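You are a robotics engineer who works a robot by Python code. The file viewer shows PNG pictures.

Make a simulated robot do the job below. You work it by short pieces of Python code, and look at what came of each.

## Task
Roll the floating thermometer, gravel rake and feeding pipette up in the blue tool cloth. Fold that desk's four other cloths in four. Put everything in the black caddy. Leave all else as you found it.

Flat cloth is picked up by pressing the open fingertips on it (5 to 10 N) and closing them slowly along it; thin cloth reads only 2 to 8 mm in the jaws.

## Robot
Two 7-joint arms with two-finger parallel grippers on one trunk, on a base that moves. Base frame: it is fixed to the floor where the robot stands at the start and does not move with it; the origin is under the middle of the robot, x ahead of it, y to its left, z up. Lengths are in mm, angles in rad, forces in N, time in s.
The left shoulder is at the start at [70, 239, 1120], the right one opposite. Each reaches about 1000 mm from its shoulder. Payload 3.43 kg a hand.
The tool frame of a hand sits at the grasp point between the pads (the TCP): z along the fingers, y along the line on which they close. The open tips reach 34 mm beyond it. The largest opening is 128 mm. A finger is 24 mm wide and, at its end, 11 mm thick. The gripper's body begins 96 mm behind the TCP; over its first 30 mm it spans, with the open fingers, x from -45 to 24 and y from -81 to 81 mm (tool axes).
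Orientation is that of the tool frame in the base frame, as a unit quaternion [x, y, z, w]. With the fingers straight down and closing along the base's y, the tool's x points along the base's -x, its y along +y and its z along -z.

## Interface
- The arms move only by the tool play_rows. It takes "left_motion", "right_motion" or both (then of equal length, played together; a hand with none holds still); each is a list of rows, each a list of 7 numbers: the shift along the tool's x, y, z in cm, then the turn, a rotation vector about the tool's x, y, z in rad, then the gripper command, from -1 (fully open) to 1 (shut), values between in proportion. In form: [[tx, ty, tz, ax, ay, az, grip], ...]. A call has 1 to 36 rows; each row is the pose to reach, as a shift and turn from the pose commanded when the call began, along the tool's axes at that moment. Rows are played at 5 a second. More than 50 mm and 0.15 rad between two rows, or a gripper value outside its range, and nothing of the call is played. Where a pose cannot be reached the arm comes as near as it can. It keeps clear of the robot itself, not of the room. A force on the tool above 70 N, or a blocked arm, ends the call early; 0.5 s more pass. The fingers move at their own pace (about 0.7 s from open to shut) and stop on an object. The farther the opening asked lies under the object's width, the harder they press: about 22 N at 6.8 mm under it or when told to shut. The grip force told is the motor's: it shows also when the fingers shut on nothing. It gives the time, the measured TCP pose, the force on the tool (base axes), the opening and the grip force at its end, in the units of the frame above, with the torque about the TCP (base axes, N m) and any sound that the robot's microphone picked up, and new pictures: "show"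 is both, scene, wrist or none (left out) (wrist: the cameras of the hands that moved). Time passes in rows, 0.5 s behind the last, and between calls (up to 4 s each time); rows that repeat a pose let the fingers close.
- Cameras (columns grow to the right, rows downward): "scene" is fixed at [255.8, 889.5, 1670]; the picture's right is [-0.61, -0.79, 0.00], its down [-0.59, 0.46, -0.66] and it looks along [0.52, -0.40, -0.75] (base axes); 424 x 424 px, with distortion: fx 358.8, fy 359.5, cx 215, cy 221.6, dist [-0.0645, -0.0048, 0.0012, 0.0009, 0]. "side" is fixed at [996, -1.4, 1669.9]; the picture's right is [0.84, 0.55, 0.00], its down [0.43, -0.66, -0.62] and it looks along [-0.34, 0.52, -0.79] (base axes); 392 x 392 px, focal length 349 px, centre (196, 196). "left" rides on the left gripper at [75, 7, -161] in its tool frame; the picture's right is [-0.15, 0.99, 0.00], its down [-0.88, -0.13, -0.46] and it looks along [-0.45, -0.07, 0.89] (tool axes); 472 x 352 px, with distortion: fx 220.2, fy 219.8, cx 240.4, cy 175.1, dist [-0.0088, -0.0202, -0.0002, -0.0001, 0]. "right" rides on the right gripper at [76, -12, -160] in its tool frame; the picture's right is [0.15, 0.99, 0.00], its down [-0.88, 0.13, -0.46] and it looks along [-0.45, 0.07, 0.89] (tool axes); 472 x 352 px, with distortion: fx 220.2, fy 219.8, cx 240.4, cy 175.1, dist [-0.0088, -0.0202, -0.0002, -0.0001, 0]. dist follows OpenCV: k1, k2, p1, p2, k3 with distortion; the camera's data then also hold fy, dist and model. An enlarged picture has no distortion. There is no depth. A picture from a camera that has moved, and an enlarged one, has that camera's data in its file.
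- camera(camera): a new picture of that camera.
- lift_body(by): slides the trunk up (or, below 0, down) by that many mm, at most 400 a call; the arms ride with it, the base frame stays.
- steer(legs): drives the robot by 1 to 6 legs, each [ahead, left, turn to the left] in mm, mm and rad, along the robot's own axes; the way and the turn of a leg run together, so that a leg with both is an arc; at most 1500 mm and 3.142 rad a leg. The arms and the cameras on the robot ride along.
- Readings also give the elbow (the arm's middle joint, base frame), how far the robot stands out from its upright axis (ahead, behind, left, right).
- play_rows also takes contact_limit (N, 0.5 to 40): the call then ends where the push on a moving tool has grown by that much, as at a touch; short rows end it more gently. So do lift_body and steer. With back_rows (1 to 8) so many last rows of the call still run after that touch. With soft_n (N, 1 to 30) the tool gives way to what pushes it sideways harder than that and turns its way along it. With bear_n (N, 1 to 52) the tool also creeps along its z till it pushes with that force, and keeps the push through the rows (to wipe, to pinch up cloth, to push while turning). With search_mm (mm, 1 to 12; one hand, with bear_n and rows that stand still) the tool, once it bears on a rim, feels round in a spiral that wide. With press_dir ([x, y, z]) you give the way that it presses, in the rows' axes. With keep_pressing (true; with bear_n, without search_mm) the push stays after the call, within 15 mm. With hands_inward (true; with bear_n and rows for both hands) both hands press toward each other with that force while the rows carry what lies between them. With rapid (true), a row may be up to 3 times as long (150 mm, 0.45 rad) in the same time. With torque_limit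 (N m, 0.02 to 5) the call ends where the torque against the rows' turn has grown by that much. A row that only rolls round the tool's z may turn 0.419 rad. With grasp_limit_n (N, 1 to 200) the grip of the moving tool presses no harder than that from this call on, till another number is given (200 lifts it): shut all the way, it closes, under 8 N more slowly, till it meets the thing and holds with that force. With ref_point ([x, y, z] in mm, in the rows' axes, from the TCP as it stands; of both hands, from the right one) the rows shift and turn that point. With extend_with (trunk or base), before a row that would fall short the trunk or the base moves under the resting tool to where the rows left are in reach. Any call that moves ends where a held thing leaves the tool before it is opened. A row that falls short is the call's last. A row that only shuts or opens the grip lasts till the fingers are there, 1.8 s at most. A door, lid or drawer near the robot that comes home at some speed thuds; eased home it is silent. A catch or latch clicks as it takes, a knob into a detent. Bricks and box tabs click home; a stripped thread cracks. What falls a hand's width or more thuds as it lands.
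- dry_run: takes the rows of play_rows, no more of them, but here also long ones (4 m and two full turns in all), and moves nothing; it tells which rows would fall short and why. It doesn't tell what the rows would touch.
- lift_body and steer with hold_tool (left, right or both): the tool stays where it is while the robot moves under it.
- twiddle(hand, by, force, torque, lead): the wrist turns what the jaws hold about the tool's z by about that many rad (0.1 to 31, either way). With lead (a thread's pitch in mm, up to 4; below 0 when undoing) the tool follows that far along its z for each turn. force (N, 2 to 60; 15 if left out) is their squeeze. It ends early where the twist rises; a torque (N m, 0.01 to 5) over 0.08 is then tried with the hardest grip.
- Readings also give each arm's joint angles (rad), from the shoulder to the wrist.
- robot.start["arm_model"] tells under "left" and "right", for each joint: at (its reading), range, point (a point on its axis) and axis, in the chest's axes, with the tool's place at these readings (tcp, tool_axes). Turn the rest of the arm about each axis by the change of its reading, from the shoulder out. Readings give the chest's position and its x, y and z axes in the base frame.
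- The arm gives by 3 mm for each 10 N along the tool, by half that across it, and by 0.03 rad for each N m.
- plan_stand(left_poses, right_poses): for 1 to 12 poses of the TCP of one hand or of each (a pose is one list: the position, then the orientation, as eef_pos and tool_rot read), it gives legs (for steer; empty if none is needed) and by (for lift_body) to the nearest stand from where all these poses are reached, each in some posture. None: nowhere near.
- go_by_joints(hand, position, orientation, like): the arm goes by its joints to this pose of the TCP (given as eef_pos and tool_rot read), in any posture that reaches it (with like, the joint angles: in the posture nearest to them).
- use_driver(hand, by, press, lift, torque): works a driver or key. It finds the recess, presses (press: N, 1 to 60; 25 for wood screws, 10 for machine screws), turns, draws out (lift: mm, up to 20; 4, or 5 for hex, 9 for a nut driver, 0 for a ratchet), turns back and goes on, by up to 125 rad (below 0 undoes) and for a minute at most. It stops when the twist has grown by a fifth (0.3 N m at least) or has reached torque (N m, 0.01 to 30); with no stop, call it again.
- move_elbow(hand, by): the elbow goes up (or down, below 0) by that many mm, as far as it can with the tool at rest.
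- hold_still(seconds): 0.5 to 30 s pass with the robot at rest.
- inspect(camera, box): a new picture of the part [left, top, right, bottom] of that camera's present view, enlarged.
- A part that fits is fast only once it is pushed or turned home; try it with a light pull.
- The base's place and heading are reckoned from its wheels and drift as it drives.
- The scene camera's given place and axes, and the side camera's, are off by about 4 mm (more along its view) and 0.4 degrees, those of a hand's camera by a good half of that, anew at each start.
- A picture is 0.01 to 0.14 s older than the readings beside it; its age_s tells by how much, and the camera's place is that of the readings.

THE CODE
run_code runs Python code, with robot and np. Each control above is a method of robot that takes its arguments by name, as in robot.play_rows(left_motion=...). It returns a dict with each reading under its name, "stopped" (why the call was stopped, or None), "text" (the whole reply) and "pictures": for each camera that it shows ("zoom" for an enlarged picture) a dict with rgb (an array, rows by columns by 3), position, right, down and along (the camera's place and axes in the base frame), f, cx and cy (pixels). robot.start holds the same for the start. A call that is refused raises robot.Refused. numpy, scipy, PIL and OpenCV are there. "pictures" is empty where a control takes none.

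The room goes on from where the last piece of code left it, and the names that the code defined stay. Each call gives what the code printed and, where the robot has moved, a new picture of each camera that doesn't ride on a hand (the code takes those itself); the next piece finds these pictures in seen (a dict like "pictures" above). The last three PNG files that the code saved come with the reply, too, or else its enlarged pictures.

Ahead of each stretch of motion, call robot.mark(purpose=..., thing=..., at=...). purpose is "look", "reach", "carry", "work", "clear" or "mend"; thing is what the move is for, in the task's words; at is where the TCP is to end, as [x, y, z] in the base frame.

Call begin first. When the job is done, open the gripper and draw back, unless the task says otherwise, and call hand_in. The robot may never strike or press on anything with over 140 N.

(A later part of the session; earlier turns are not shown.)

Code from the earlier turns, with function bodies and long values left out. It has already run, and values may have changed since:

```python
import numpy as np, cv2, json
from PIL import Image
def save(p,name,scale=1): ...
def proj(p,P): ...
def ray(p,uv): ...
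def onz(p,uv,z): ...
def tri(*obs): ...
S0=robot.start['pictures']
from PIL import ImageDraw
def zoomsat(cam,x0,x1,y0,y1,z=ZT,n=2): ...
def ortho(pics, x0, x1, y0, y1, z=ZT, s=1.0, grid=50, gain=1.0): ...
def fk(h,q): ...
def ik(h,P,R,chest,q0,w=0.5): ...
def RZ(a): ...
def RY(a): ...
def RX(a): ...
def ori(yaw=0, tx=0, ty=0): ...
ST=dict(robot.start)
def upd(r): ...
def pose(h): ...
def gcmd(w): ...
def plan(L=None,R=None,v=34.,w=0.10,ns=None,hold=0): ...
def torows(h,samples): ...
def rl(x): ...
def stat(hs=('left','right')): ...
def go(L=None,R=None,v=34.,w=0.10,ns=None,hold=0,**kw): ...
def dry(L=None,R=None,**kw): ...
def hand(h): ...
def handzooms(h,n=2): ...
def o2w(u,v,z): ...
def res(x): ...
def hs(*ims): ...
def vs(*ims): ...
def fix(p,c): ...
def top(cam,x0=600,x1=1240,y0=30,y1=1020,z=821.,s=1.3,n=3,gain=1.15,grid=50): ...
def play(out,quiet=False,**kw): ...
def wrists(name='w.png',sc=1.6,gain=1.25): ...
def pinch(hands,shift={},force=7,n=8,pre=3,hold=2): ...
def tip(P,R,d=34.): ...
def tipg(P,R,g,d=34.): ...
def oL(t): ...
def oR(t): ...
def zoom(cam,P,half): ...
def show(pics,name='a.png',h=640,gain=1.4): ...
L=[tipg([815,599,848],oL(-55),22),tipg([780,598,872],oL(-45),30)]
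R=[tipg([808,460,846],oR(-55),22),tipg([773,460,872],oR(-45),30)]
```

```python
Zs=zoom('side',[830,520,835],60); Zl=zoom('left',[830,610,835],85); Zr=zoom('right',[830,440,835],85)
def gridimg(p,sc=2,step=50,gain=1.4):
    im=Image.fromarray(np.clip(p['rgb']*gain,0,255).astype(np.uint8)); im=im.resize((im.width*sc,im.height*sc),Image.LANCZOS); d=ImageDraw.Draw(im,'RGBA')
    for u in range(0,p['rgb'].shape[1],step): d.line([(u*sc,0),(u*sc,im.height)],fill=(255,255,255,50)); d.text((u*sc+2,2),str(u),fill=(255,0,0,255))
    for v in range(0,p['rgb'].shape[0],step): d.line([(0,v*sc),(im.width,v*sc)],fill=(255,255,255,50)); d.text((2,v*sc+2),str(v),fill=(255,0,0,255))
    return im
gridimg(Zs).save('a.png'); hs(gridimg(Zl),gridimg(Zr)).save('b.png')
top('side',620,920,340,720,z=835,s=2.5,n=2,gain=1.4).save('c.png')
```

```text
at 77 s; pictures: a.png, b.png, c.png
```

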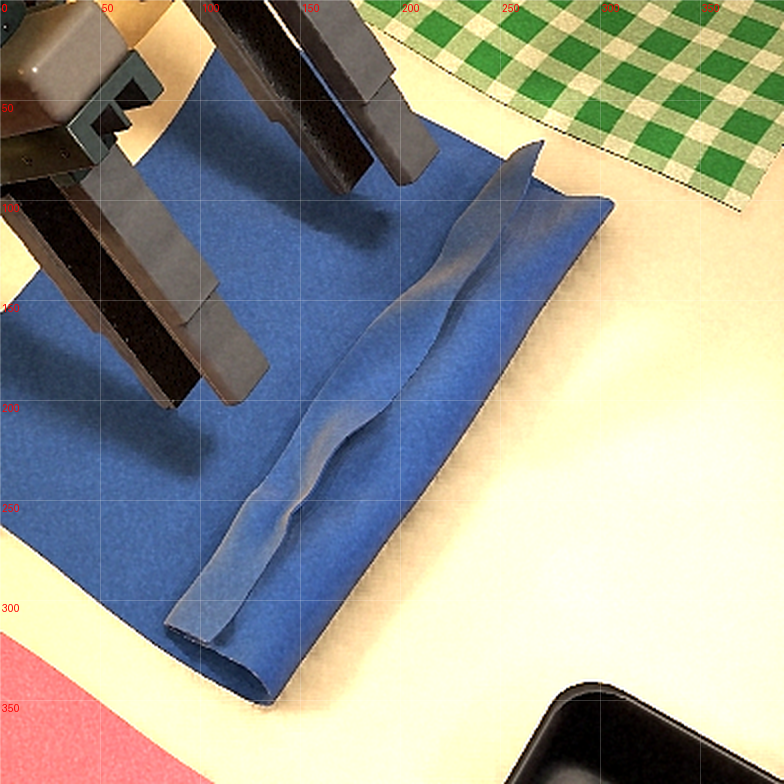

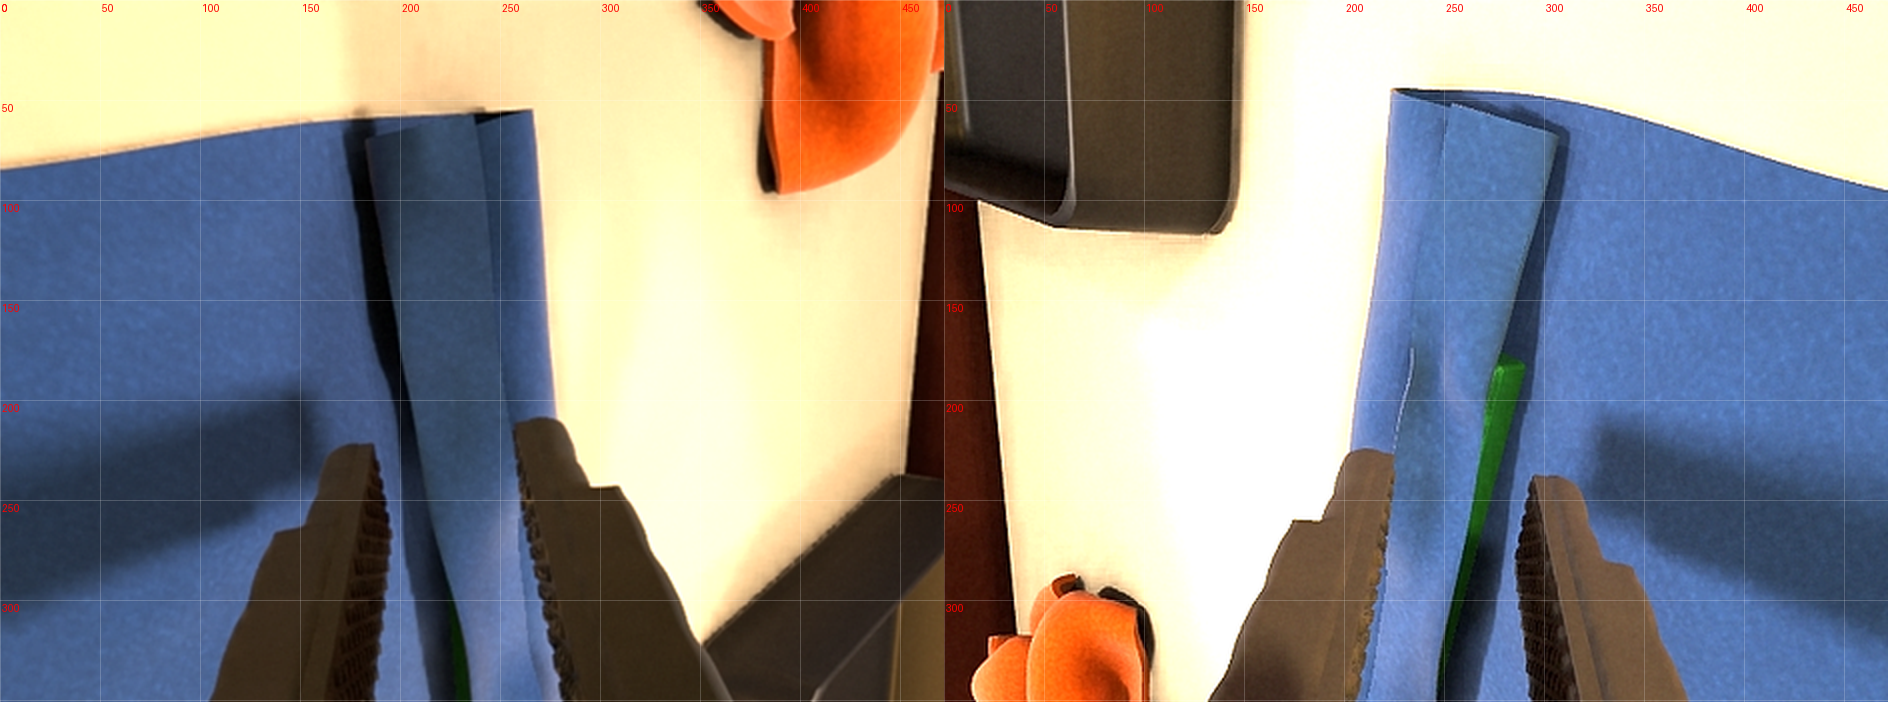

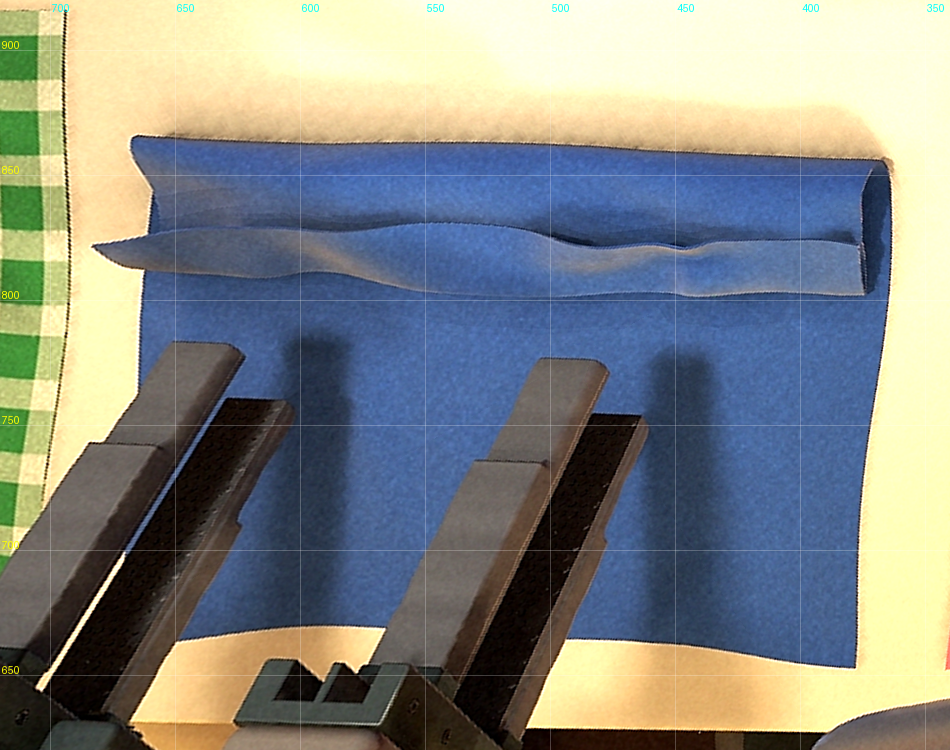

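```python
np.set_printoptions(precision=1,suppress=True)
print('hem L',tri((Zs,(271,70.5)),(Zl,(237,57))))
print('hem R',tri((Zs,(107,322)),(Zr,(254,51.5))))
print('crease R',tri((Zs,(82,312)),(Zr,(307,67))))
print('fold R',tri((Zs,(132,340)),(Zr,(224,46))))
print('fold L',tri((Zs,(305,100)),(Zl,(266,55))))
print('crease L',onz(Zl,(183,70),835),onz(Zl,(183,70),828))
print('rake end near bottom',onz(Zr,(290,182),822),'near bottom @',onz(Zr,(258,320),822),onz(Zl,(227,320),822))
np.set_printoptions(precision=3,suppress=True)
```

```text
hem L (array([825.4, 669.8, 851.2]), [0.8, 0.8])
hem R (array([824.8, 375.6, 838.5]), [0.2, 0.2])
crease R (array([800.5, 378.9, 824.5]), [0.2, 0.2])
fold R (array([849. , 373.9, 837.3]), [0.1, 0.1])
fold L (array([863.6, 667. , 837. ]), [0.8, 0.8])
crease L [805.3 669.5 835. ] [811.3 669.2 828. ]
rake end near bottom [802.2 436.2 822. ] near bottom @ [811.2 528.2 822. ] [813. 518. 822.]
at 77 s; pictures: none, as the robot has not moved
```

```python
YW=-3.
robot.mark(purpose='reach',thing='blue tool cloth with the tools',at=[897,578,890])
L=[tipg([830,588,900],oL(-20),60),tipg([893,579,890],oL(0),84),tipg([897,578,866],oL(0),84)]
R=[tipg([823,460,895],oR(-20),60),tipg([886,458,882],oR(0),84),tipg([890,458,857],oR(0),84)]
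dry(L,R,v=25)
r=go(L,R,v=25)
Zs2=zoom('side',[830,520,835],60); Zl2=zoom('left',[830,590,835],85); Zr2=zoom('right',[830,440,835],85)
gridimg(Zs2).save('a.png'); hs(gridimg(Zl2),gridimg(Zr2)).save('b.png')
```

```text
dry 11 every row is in reach
left pos [897.4 577.9 899.7] z [-0. -0. -1.] F [-0.1, -0.5, 0.0] gap 84.3 gF 0.1 elb [722.0, 868.0, 1174.0] q [ 1.14  0.46 -1.46  1.61  1.18 -1.5  -0.5 ]
right pos [890.3 457.6 889.6] z [-0.  0. -1.] F [0.3, -0.6, -0.2] gap 84.0 gF 0.1 elb [749.0, 148.0, 1156.0] q [ 1.11  0.27 -1.46  1.51  1.13 -1.53 -0.27]
at 80 s; pictures: scene, side, a.png, b.png
```

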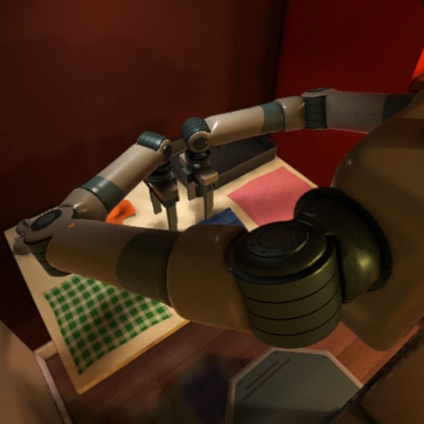

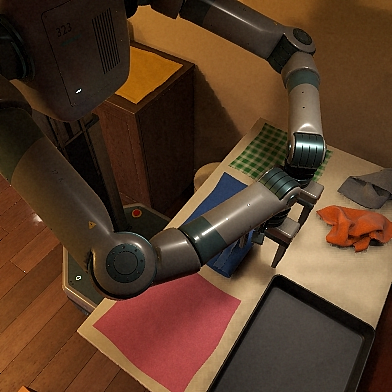

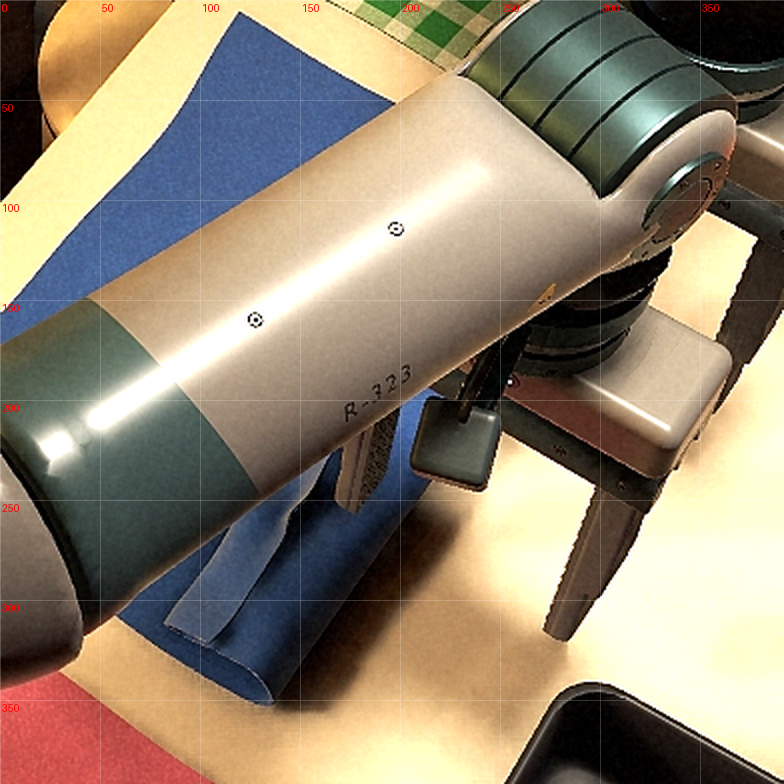

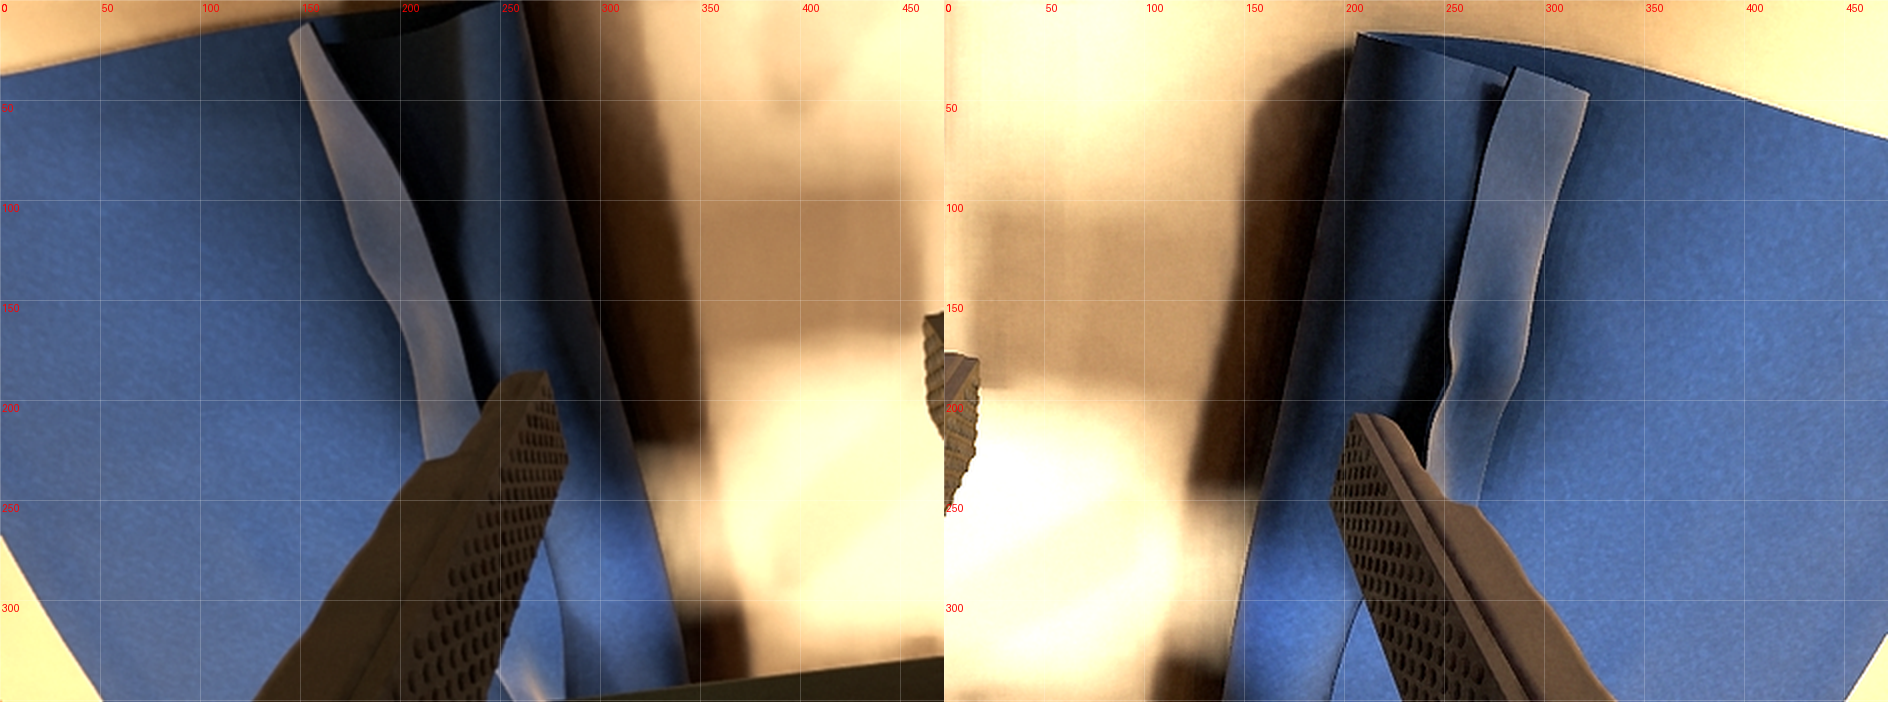

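```python
def curvetri(pa,ca,pb,cb):
    cb=np.array(cb,float); t=np.linspace(0,len(cb)-1,200); cbs=np.stack([np.interp(t,range(len(cb)),cb[:,i]) for i in (0,1)],1)
    for uv in ca:
        best=min((tri((pa,uv),(pb,w)) for w in cbs),key=lambda a:a[1][0]); print(np.round(best[0],1),best[1][0])
print('left'); curvetri(Zl,[(237,57),(243,100),(248,150),(252,200),(257,240)],Zl2,[(155,11),(170,42),(190,68),(205,95),(215,125),(228,160),(238,200),(255,240),(275,275),(282,310),(282,345)])
print('right'); curvetri(Zr,[(254,51),(247,100),(238,150),(233,178),(226,215)],Zr2,[(286,33),(272,70),(262,110),(253,165),(253,190),(243,215),(241,233),(210,298),(197,330)])
print('top L'); curvetri(Zl,[(267,70),(271,130),(277,200)],Zl2,[(258,0),(280,80),(300,160),(325,260)])
print('top R'); curvetri(Zr,[(223,60),(217,130),(205,215)],Zr2,[(206,17),(190,100),(170,200),(150,290)])
```

```text
left
[825.2 670.4 852.2] 0.1
[828.4 651.  849.2] 0.1
[830.8 625.3 845.5] 0.0
[830.  597.1 844. ] 0.2
[829.2 572.7 844.2] 0.2
right
[823.6 375.4 839.5] 0.2
[825.6 398.1 838.9] 0.1
[825.5 423.4 841.9] 0.2
[824.2 437.7 844.6] 0.1
[825.  458.8 846.5] 0.1
top L
[865.  660.  836.1] 0.1
[864.6 627.6 834.4] 0.1
[863.4 584.8 833.7] 0.2
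top R
[856.7 380.3 830.7] 0.0
[857.7 417.6 830. ] 0.0
[860.3 470.3 832.2] 0.1
at 80 s; pictures: none, as the robot has not moved
```

```python
r=go([tipg([894,575,846],oL(0),84)],[tipg([888,458,847],oR(0),84)],v=10,quiet=True)
r=go([tipg([894,575,836],oL(0),84)],[tipg([888,458,837],oR(0),84)],ns=[5],contact_limit=3)
```

```text
> stopped in row 4 (left hand): the force on the tool changed by as much as was asked; the commanded pose now lies on the row's line, as far along as the tool got
STOPPED stopped in row 4 (left hand): the force on the tool changed by as much as was asked; the commanded pose now lies on the row's line, as far along as the tool got
left pos [894.7 575.2 877.8] z [-0. -0. -1.] F [-0.6, -0.3, 1.1] gap 84.3 gF 0.1 elb [719.0, 863.0, 1162.0] q [ 1.11  0.44 -1.47  1.58  1.15 -1.48 -0.5 ]
right pos [887.8 457.7 878.9] z [-0. -0. -1.] F [0.0, 0.1, -0.3] gap 84.0 gF 0.0 elb [747.0, 150.0, 1150.0] q [ 1.1   0.26 -1.47  1.5   1.12 -1.52 -0.28]
at 82 s; pictures: scene, side
```

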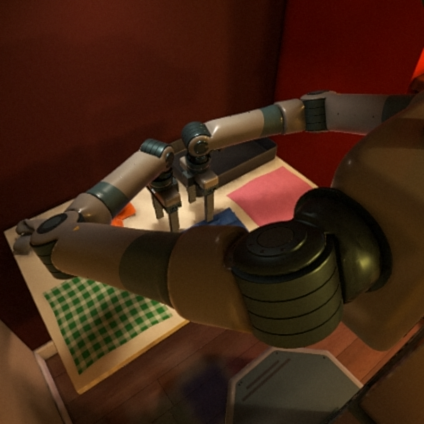

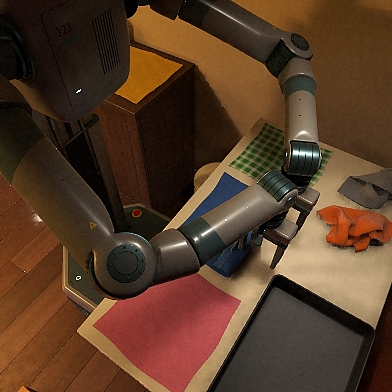

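```python
robot.mark(purpose='work',thing='blue tool cloth, smooth the hem over the tools',at=[825,575,860])
L=[tipg([886,575,844],oL(0),84),tipg([877,575,840],oL(0),84),tipg([863,575,836.5],oL(0),84),tipg([845,575,830],oL(0),84),tipg([824,575,828],oL(0),92)]
R=[tipg([881,458,842.5],oR(0),84),tipg([868,458,840],oR(0),84),tipg([853,458,836],oR(0),84),tipg([833,458,829],oR(0),84),tipg([816,458,828],oR(0),92)]
r=go(L,R,v=8)
show([zoom('left',[820,590,835],90),zoom('right',[820,440,835],90)],'a.png',640,gain=1.8)
show([zoom('side',[820,430,835],40)],'b.png',600)
```

```text
left pos [824.1 574.9 861.7] z [ 0.01 -0.   -1.  ] F [-0.3, 0.4, -0.1] gap 92.1 gF 0.1 elb [695.0, 887.0, 1141.0] q [ 1.04  0.5  -1.5   1.8   1.06 -1.49 -0.33]
right pos [816.1 457.9 861.8] z [ 0.  0. -1.] F [0.0, 0.7, 0.1] gap 91.8 gF 0.1 elb [728.0, 129.0, 1124.0] q [ 1.03  0.31 -1.5   1.72  1.04 -1.54 -0.11]
at 85 s; pictures: scene, side, a.png, b.png
```

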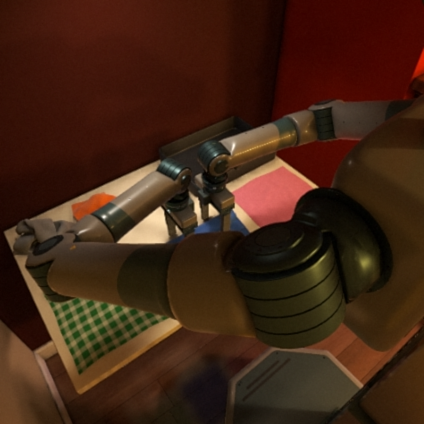

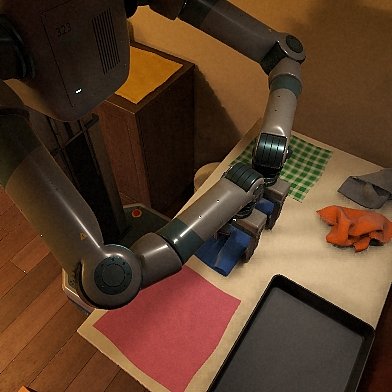

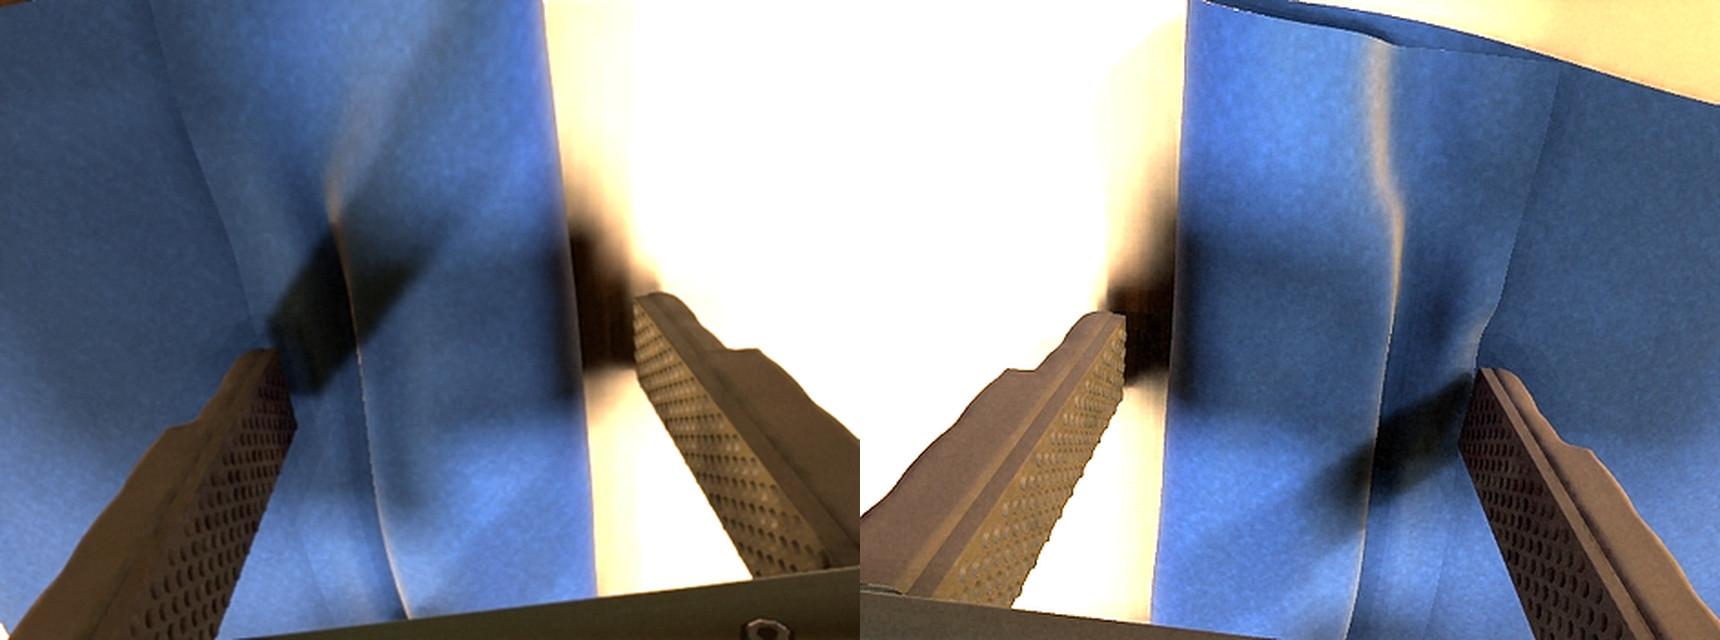

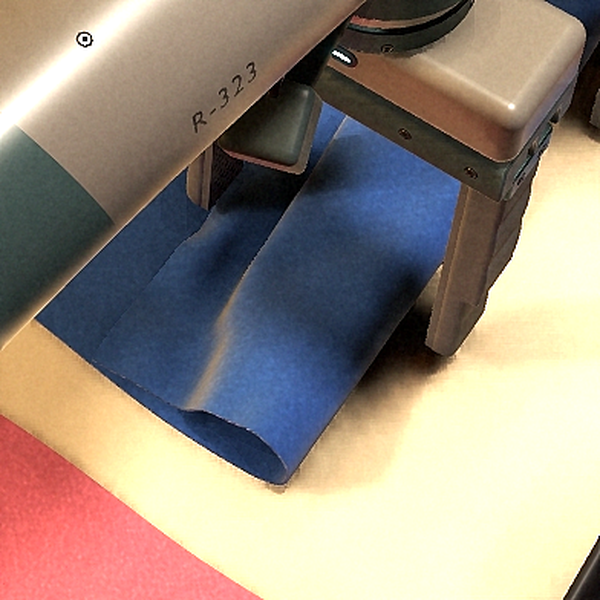

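```python
robot.mark(purpose='work',thing='blue tool cloth, grip the wrapped tools',at=[820,575,857])
L=[tipg([819,575,822.7],oL(0),96),tipg([820,575,822.7],oL(0),25),(None,None,0)]
R=[tipg([814,458,822.7],oR(0),96),tipg([817,458,822.7],oR(0),25),(None,None,0)]
r=go(L,R,ns=[2,10,2],hold=2,grasp_limit_n=200)
show([zoom('left',[820,600,835],90),zoom('right',[820,430,835],90)],'a.png',640,gain=1.6)
show([zoom('side',[820,430,835],40)],'b.png',600)
```

```text
> stopped in row 10 (right hand): the held thing left the tool; the commanded pose is now the measured one
STOPPED stopped in row 10 (right hand): the held thing left the tool; the commanded pose is now the measured one
left pos [819.5 574.6 856.5] z [-0.  0. -1.] F [0.0, -0.2, 0.2] gap 39.1 gF 0.0 elb [694.0, 886.0, 1138.0] q [ 1.03  0.5  -1.5   1.8   1.06 -1.49 -0.34]
right pos [816.3 458.  856.6] z [ 0. -0. -1.] F [0.3, 0.5, -0.2] gap 39.4 gF 0.1 elb [727.0, 131.0, 1122.0] q [ 1.02  0.31 -1.5   1.7   1.03 -1.54 -0.11]
at 99 s; pictures: scene, side, a.png, b.png
```

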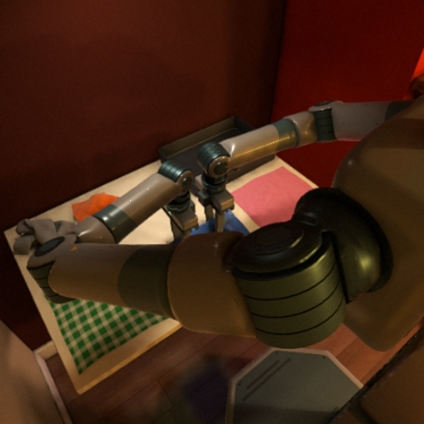

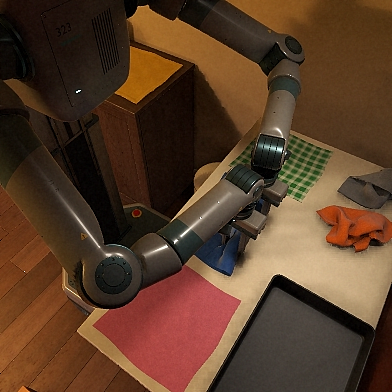

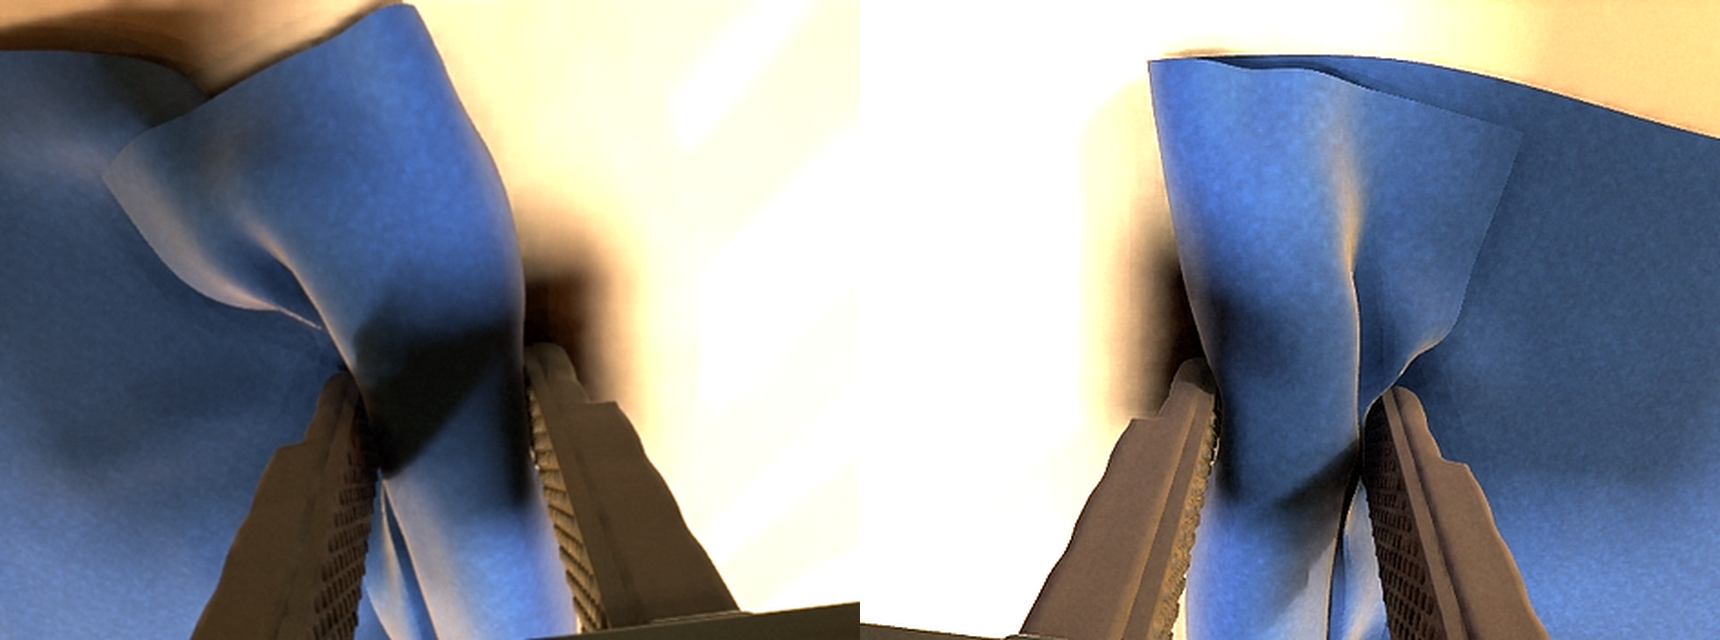

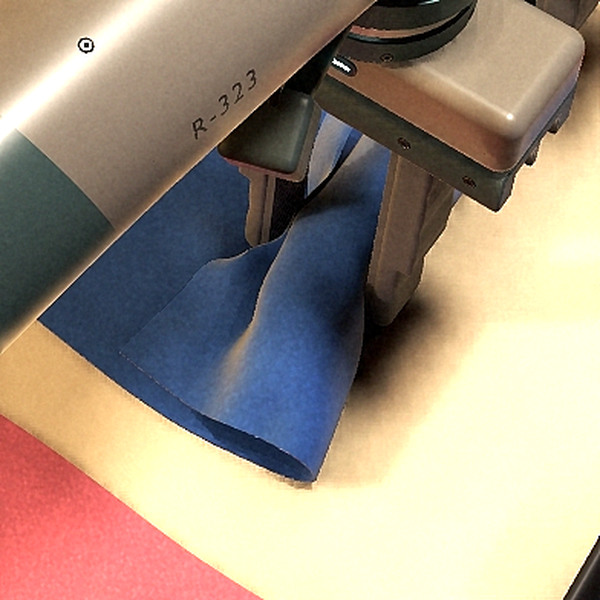

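```python
r=go([(None,None,0)],[(None,None,0)],ns=[1],hold=3)
show([zoom('left',[820,600,835],90),zoom('right',[820,430,835],90)],'a.png',640,gain=1.4)
show([zoom('side',[820,430,835],40)],'b.png',600)
```

```text
left pos [820.3 574.6 857.6] z [ 0.    0.01 -1.  ] F [2.9, 0.6, -0.1] gap 27.0 gF 21.5 elb [695.0, 886.0, 1139.0] q [ 1.03  0.5  -1.5   1.8   1.06 -1.5  -0.34]
right pos [815.6 457.5 857.3] z [ 0.  0. -1.] F [-2.7, 0.9, 4.3] gap 24.2 gF 19.2 elb [727.0, 130.0, 1122.0] q [ 1.02  0.31 -1.5   1.71  1.04 -1.54 -0.13]
at 103 s; pictures: scene, side, a.png, b.png
```

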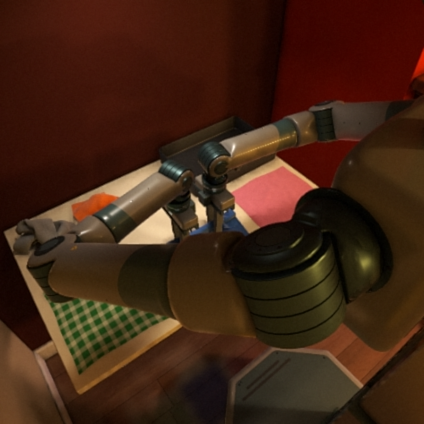

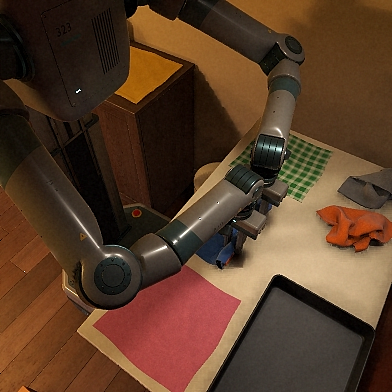

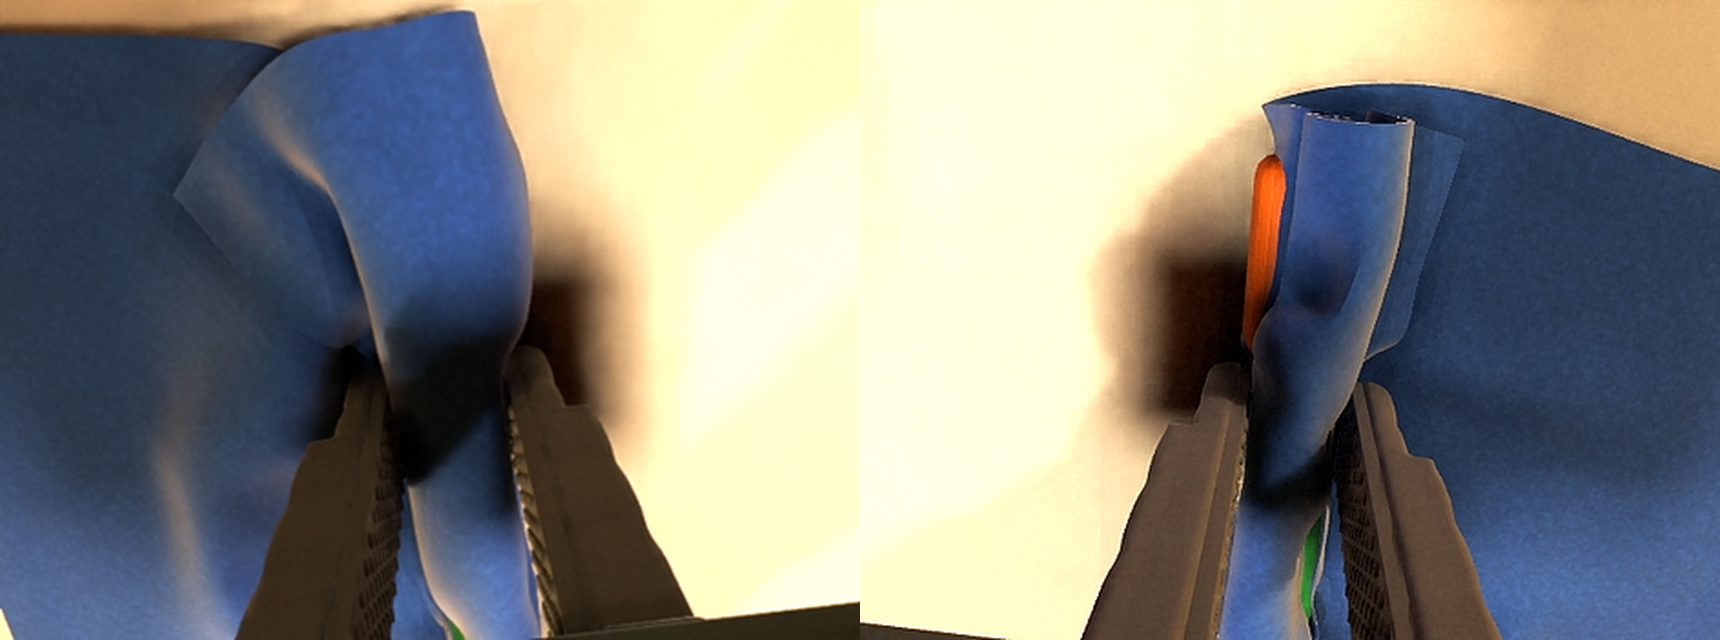

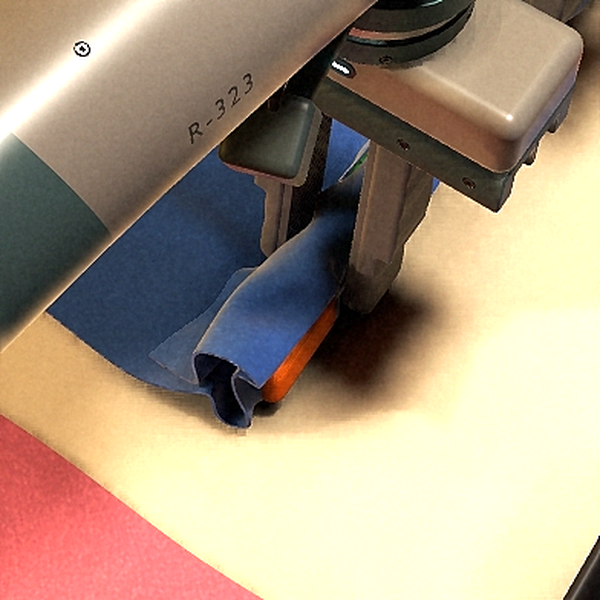

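```python
show([zoom('side',[825,420,835],20),zoom('right',[825,425,835],40)],'a.png',700,gain=1.5)
show([zoom('right',[810,510,835],40),zoom('left',[810,520,835],40)],'b.png',600,gain=1.5)
wrists()
```

```text
at 112 s; pictures: a.png, b.png, w.png
```

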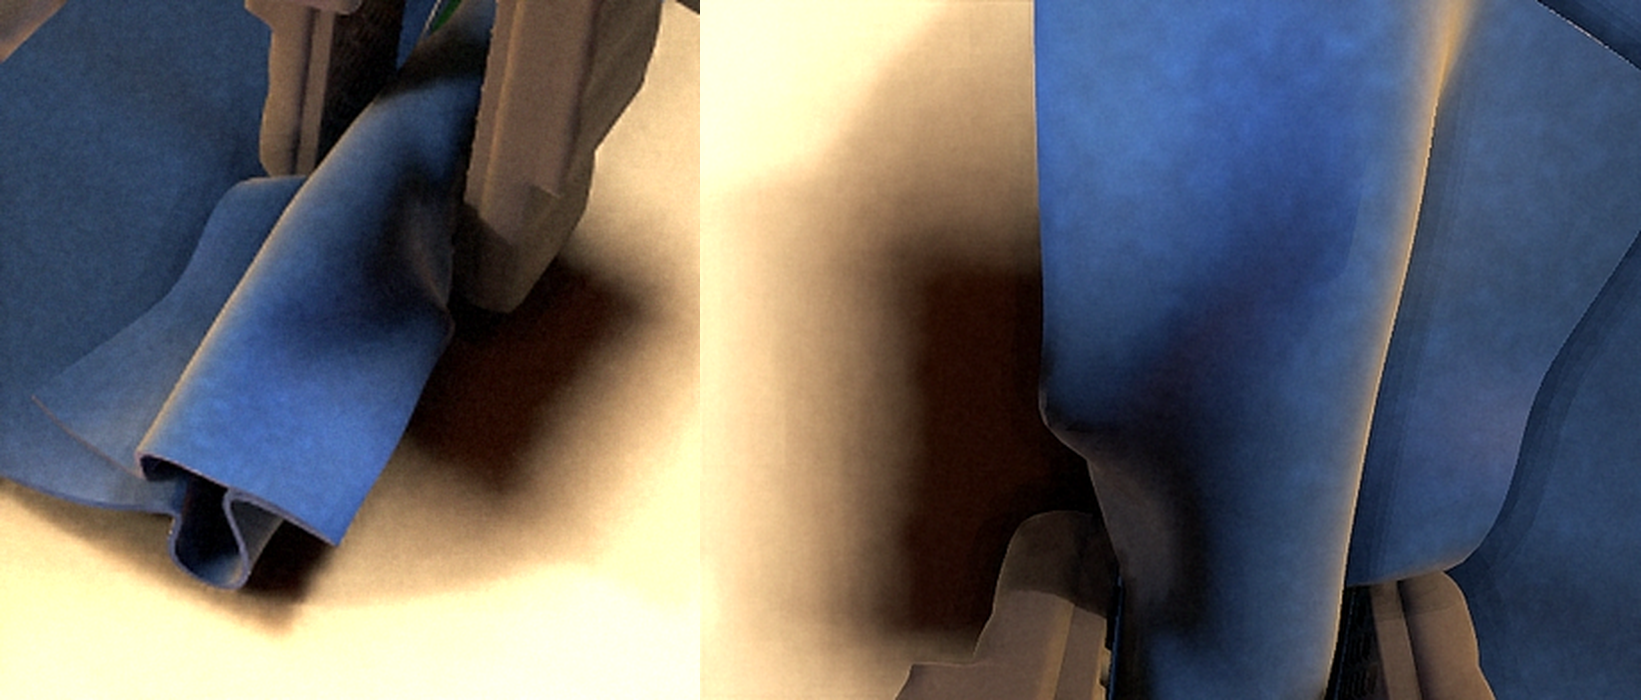

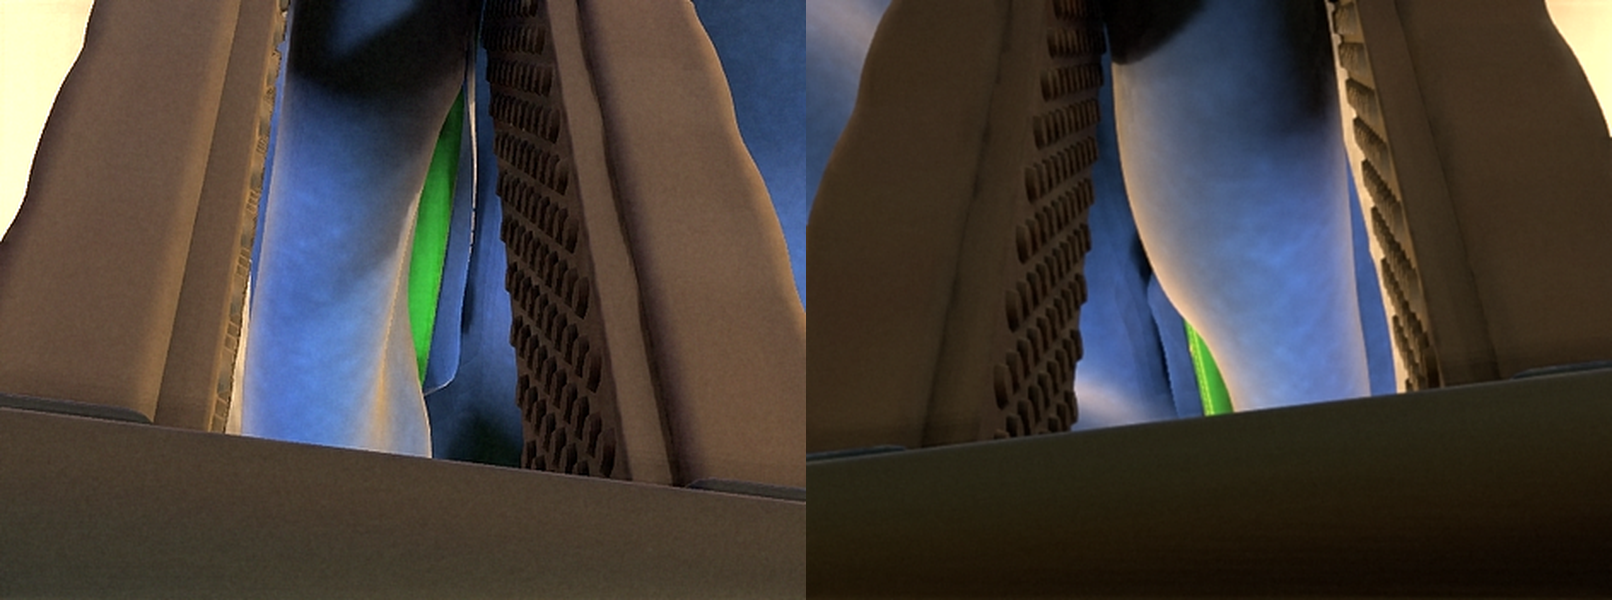

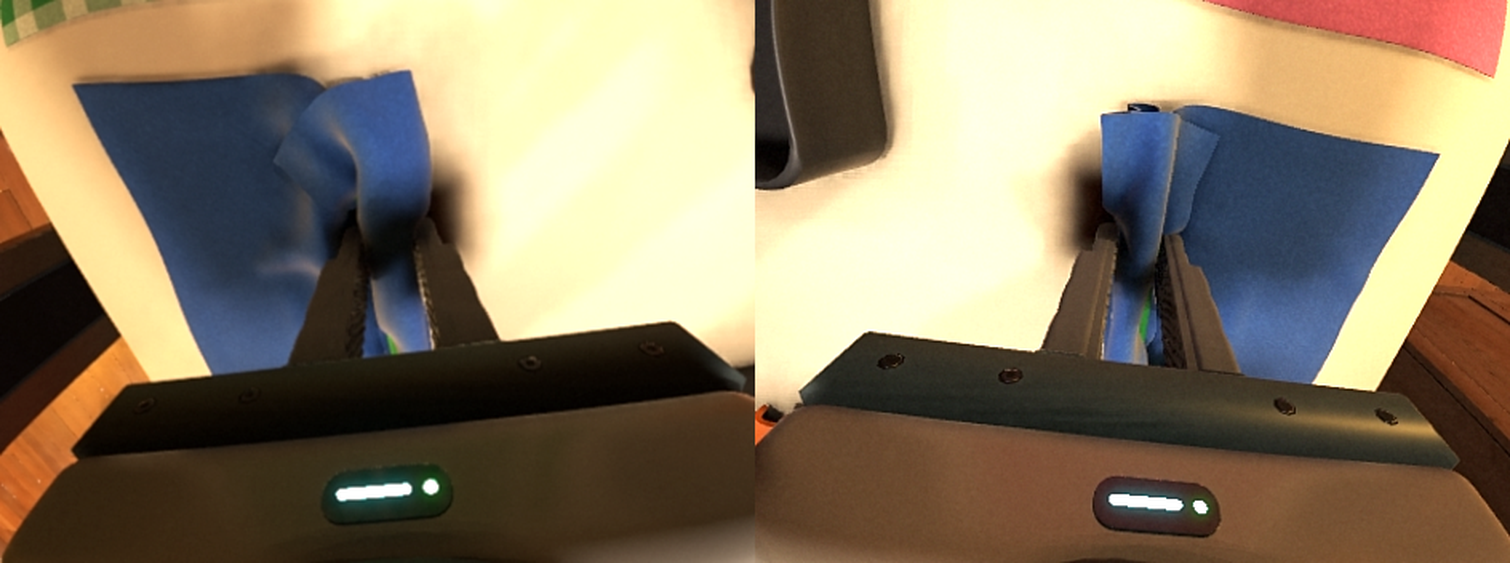

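```python
robot.mark(purpose='mend',thing='blue tool cloth with the tools',at=[820,575,915])
L=[tipg([820,575,824.5],oL(0),64),tipg([820,577,880],oL(0),64)]
R=[tipg([816,458,824.5],oR(0),64),tipg([816,456,880],oR(0),64)]
r=go(L,R,ns=[3,4],hold=1)
print(ST['clock'])
wrists()
show([zoom('left',[820,590,835],80),zoom('right',[820,440,835],80)],'a.png',640,gain=1.5)
show([zoom('side',[820,430,835],30)],'b.png',600)
```

```text
left pos [819.6 577.4 913.5] z [-0.01 -0.   -1.  ] F [-0.8, 0.2, -1.0] gap 64.5 gF 0.0 elb [703.0, 896.0, 1164.0] q [ 1.09  0.53 -1.45  1.88  1.14 -1.57 -0.3 ]
right pos [816.8 456.2 913.5] z [ 0. -0. -1.] F [-0.3, 0.3, -0.5] gap 63.9 gF 0.1 elb [739.0, 125.0, 1146.0] q [ 1.08  0.32 -1.45  1.79  1.1  -1.63 -0.06]
113.8
at 114 s; pictures: scene, side, w.png, a.png, b.png
```

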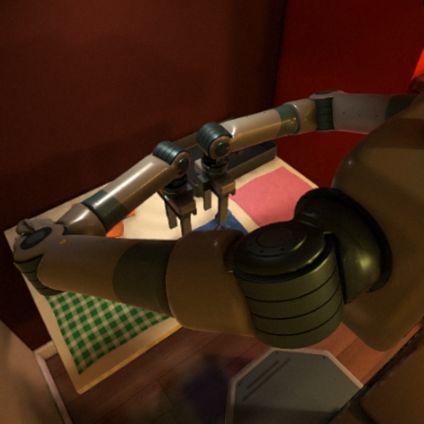

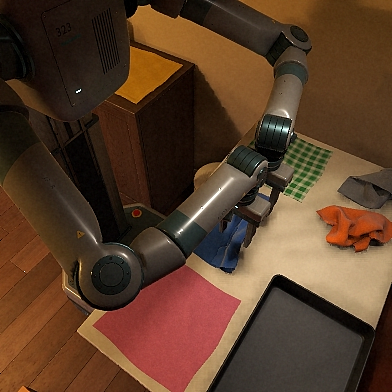

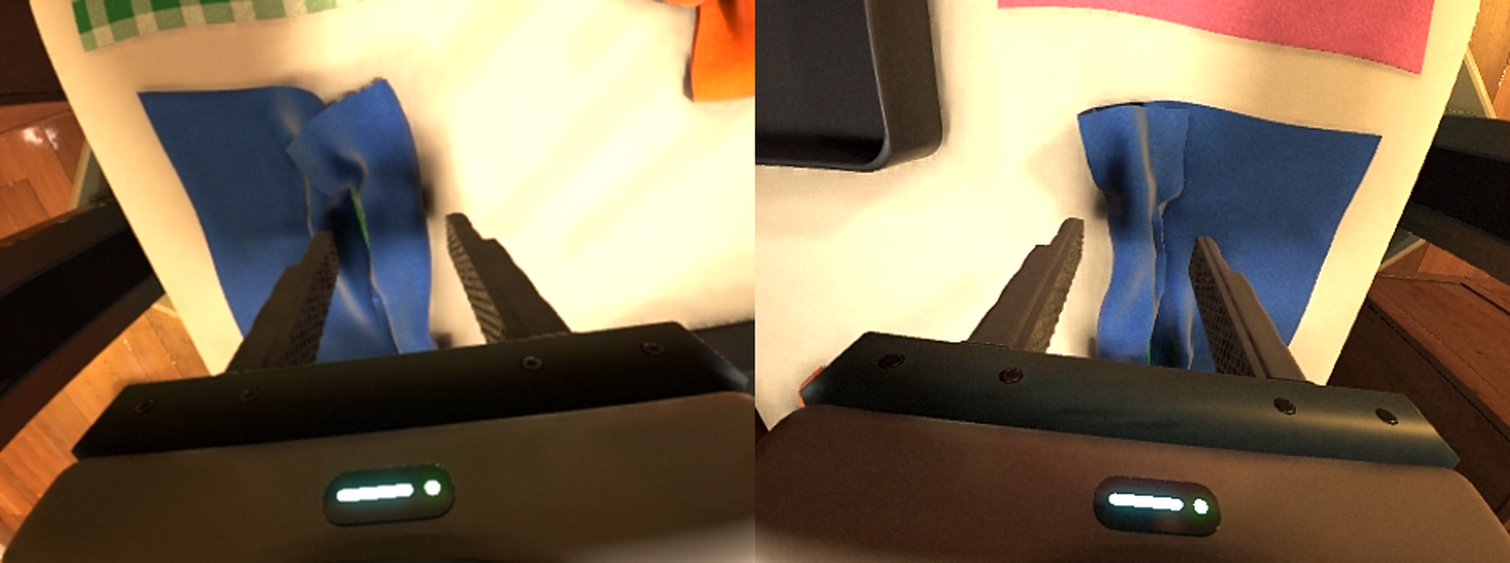

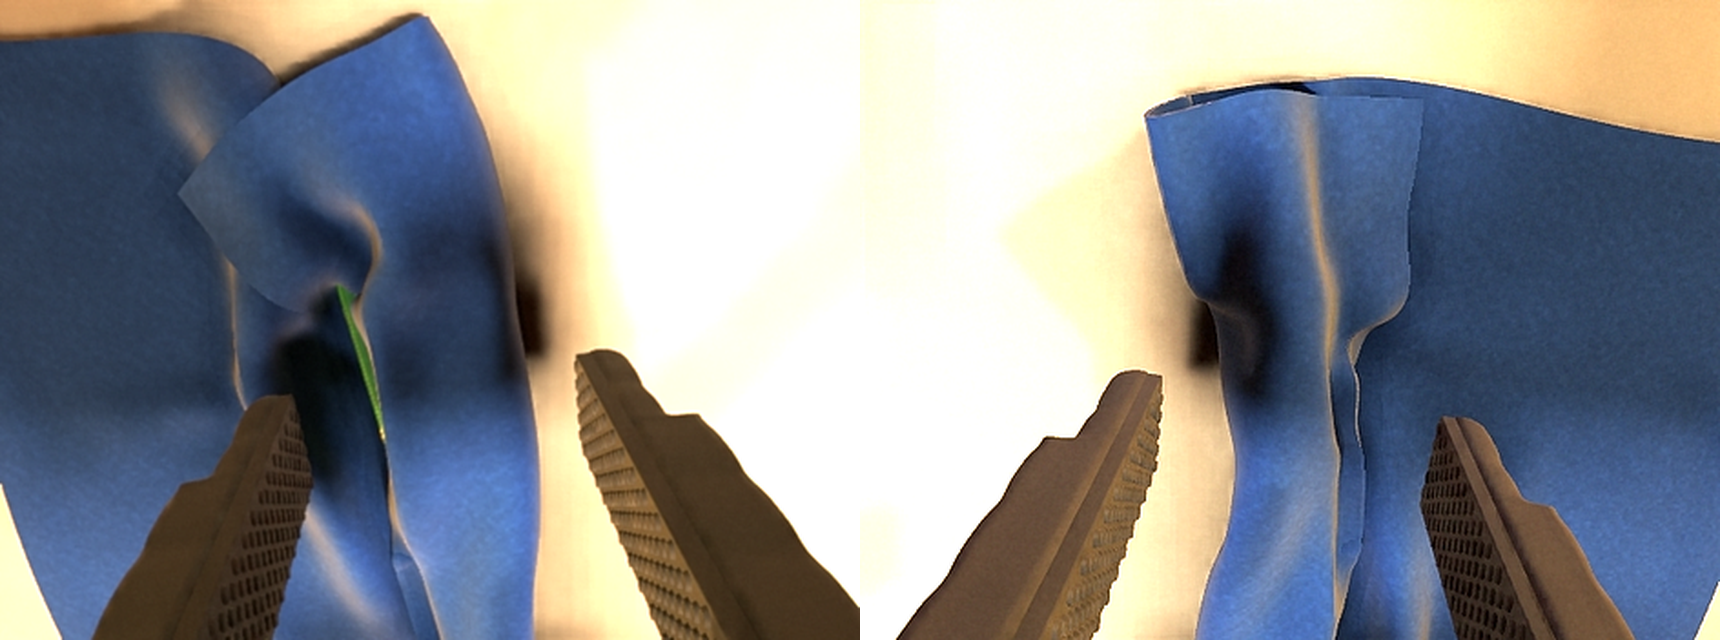

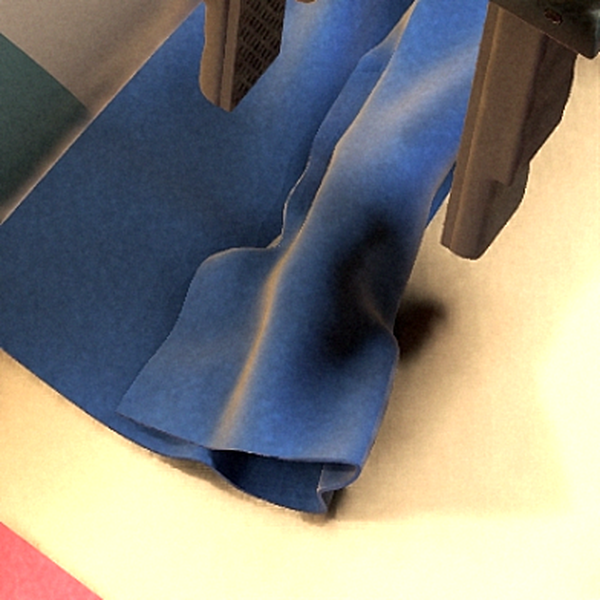

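```python
HLz=handzooms('left'); HRz=handzooms('right')
vs(ortho(HLz,640,900,340,720,832,2.6,gain=1.5),ortho(HRz,640,900,340,720,832,2.6,gain=1.5)).save('a.png')
show([zoom('side',[825,390,830],14),zoom('left',[805,585,832],30)],'b.png',600,gain=2.2)
```

```text
at 114 s; pictures: a.png, b.png
```

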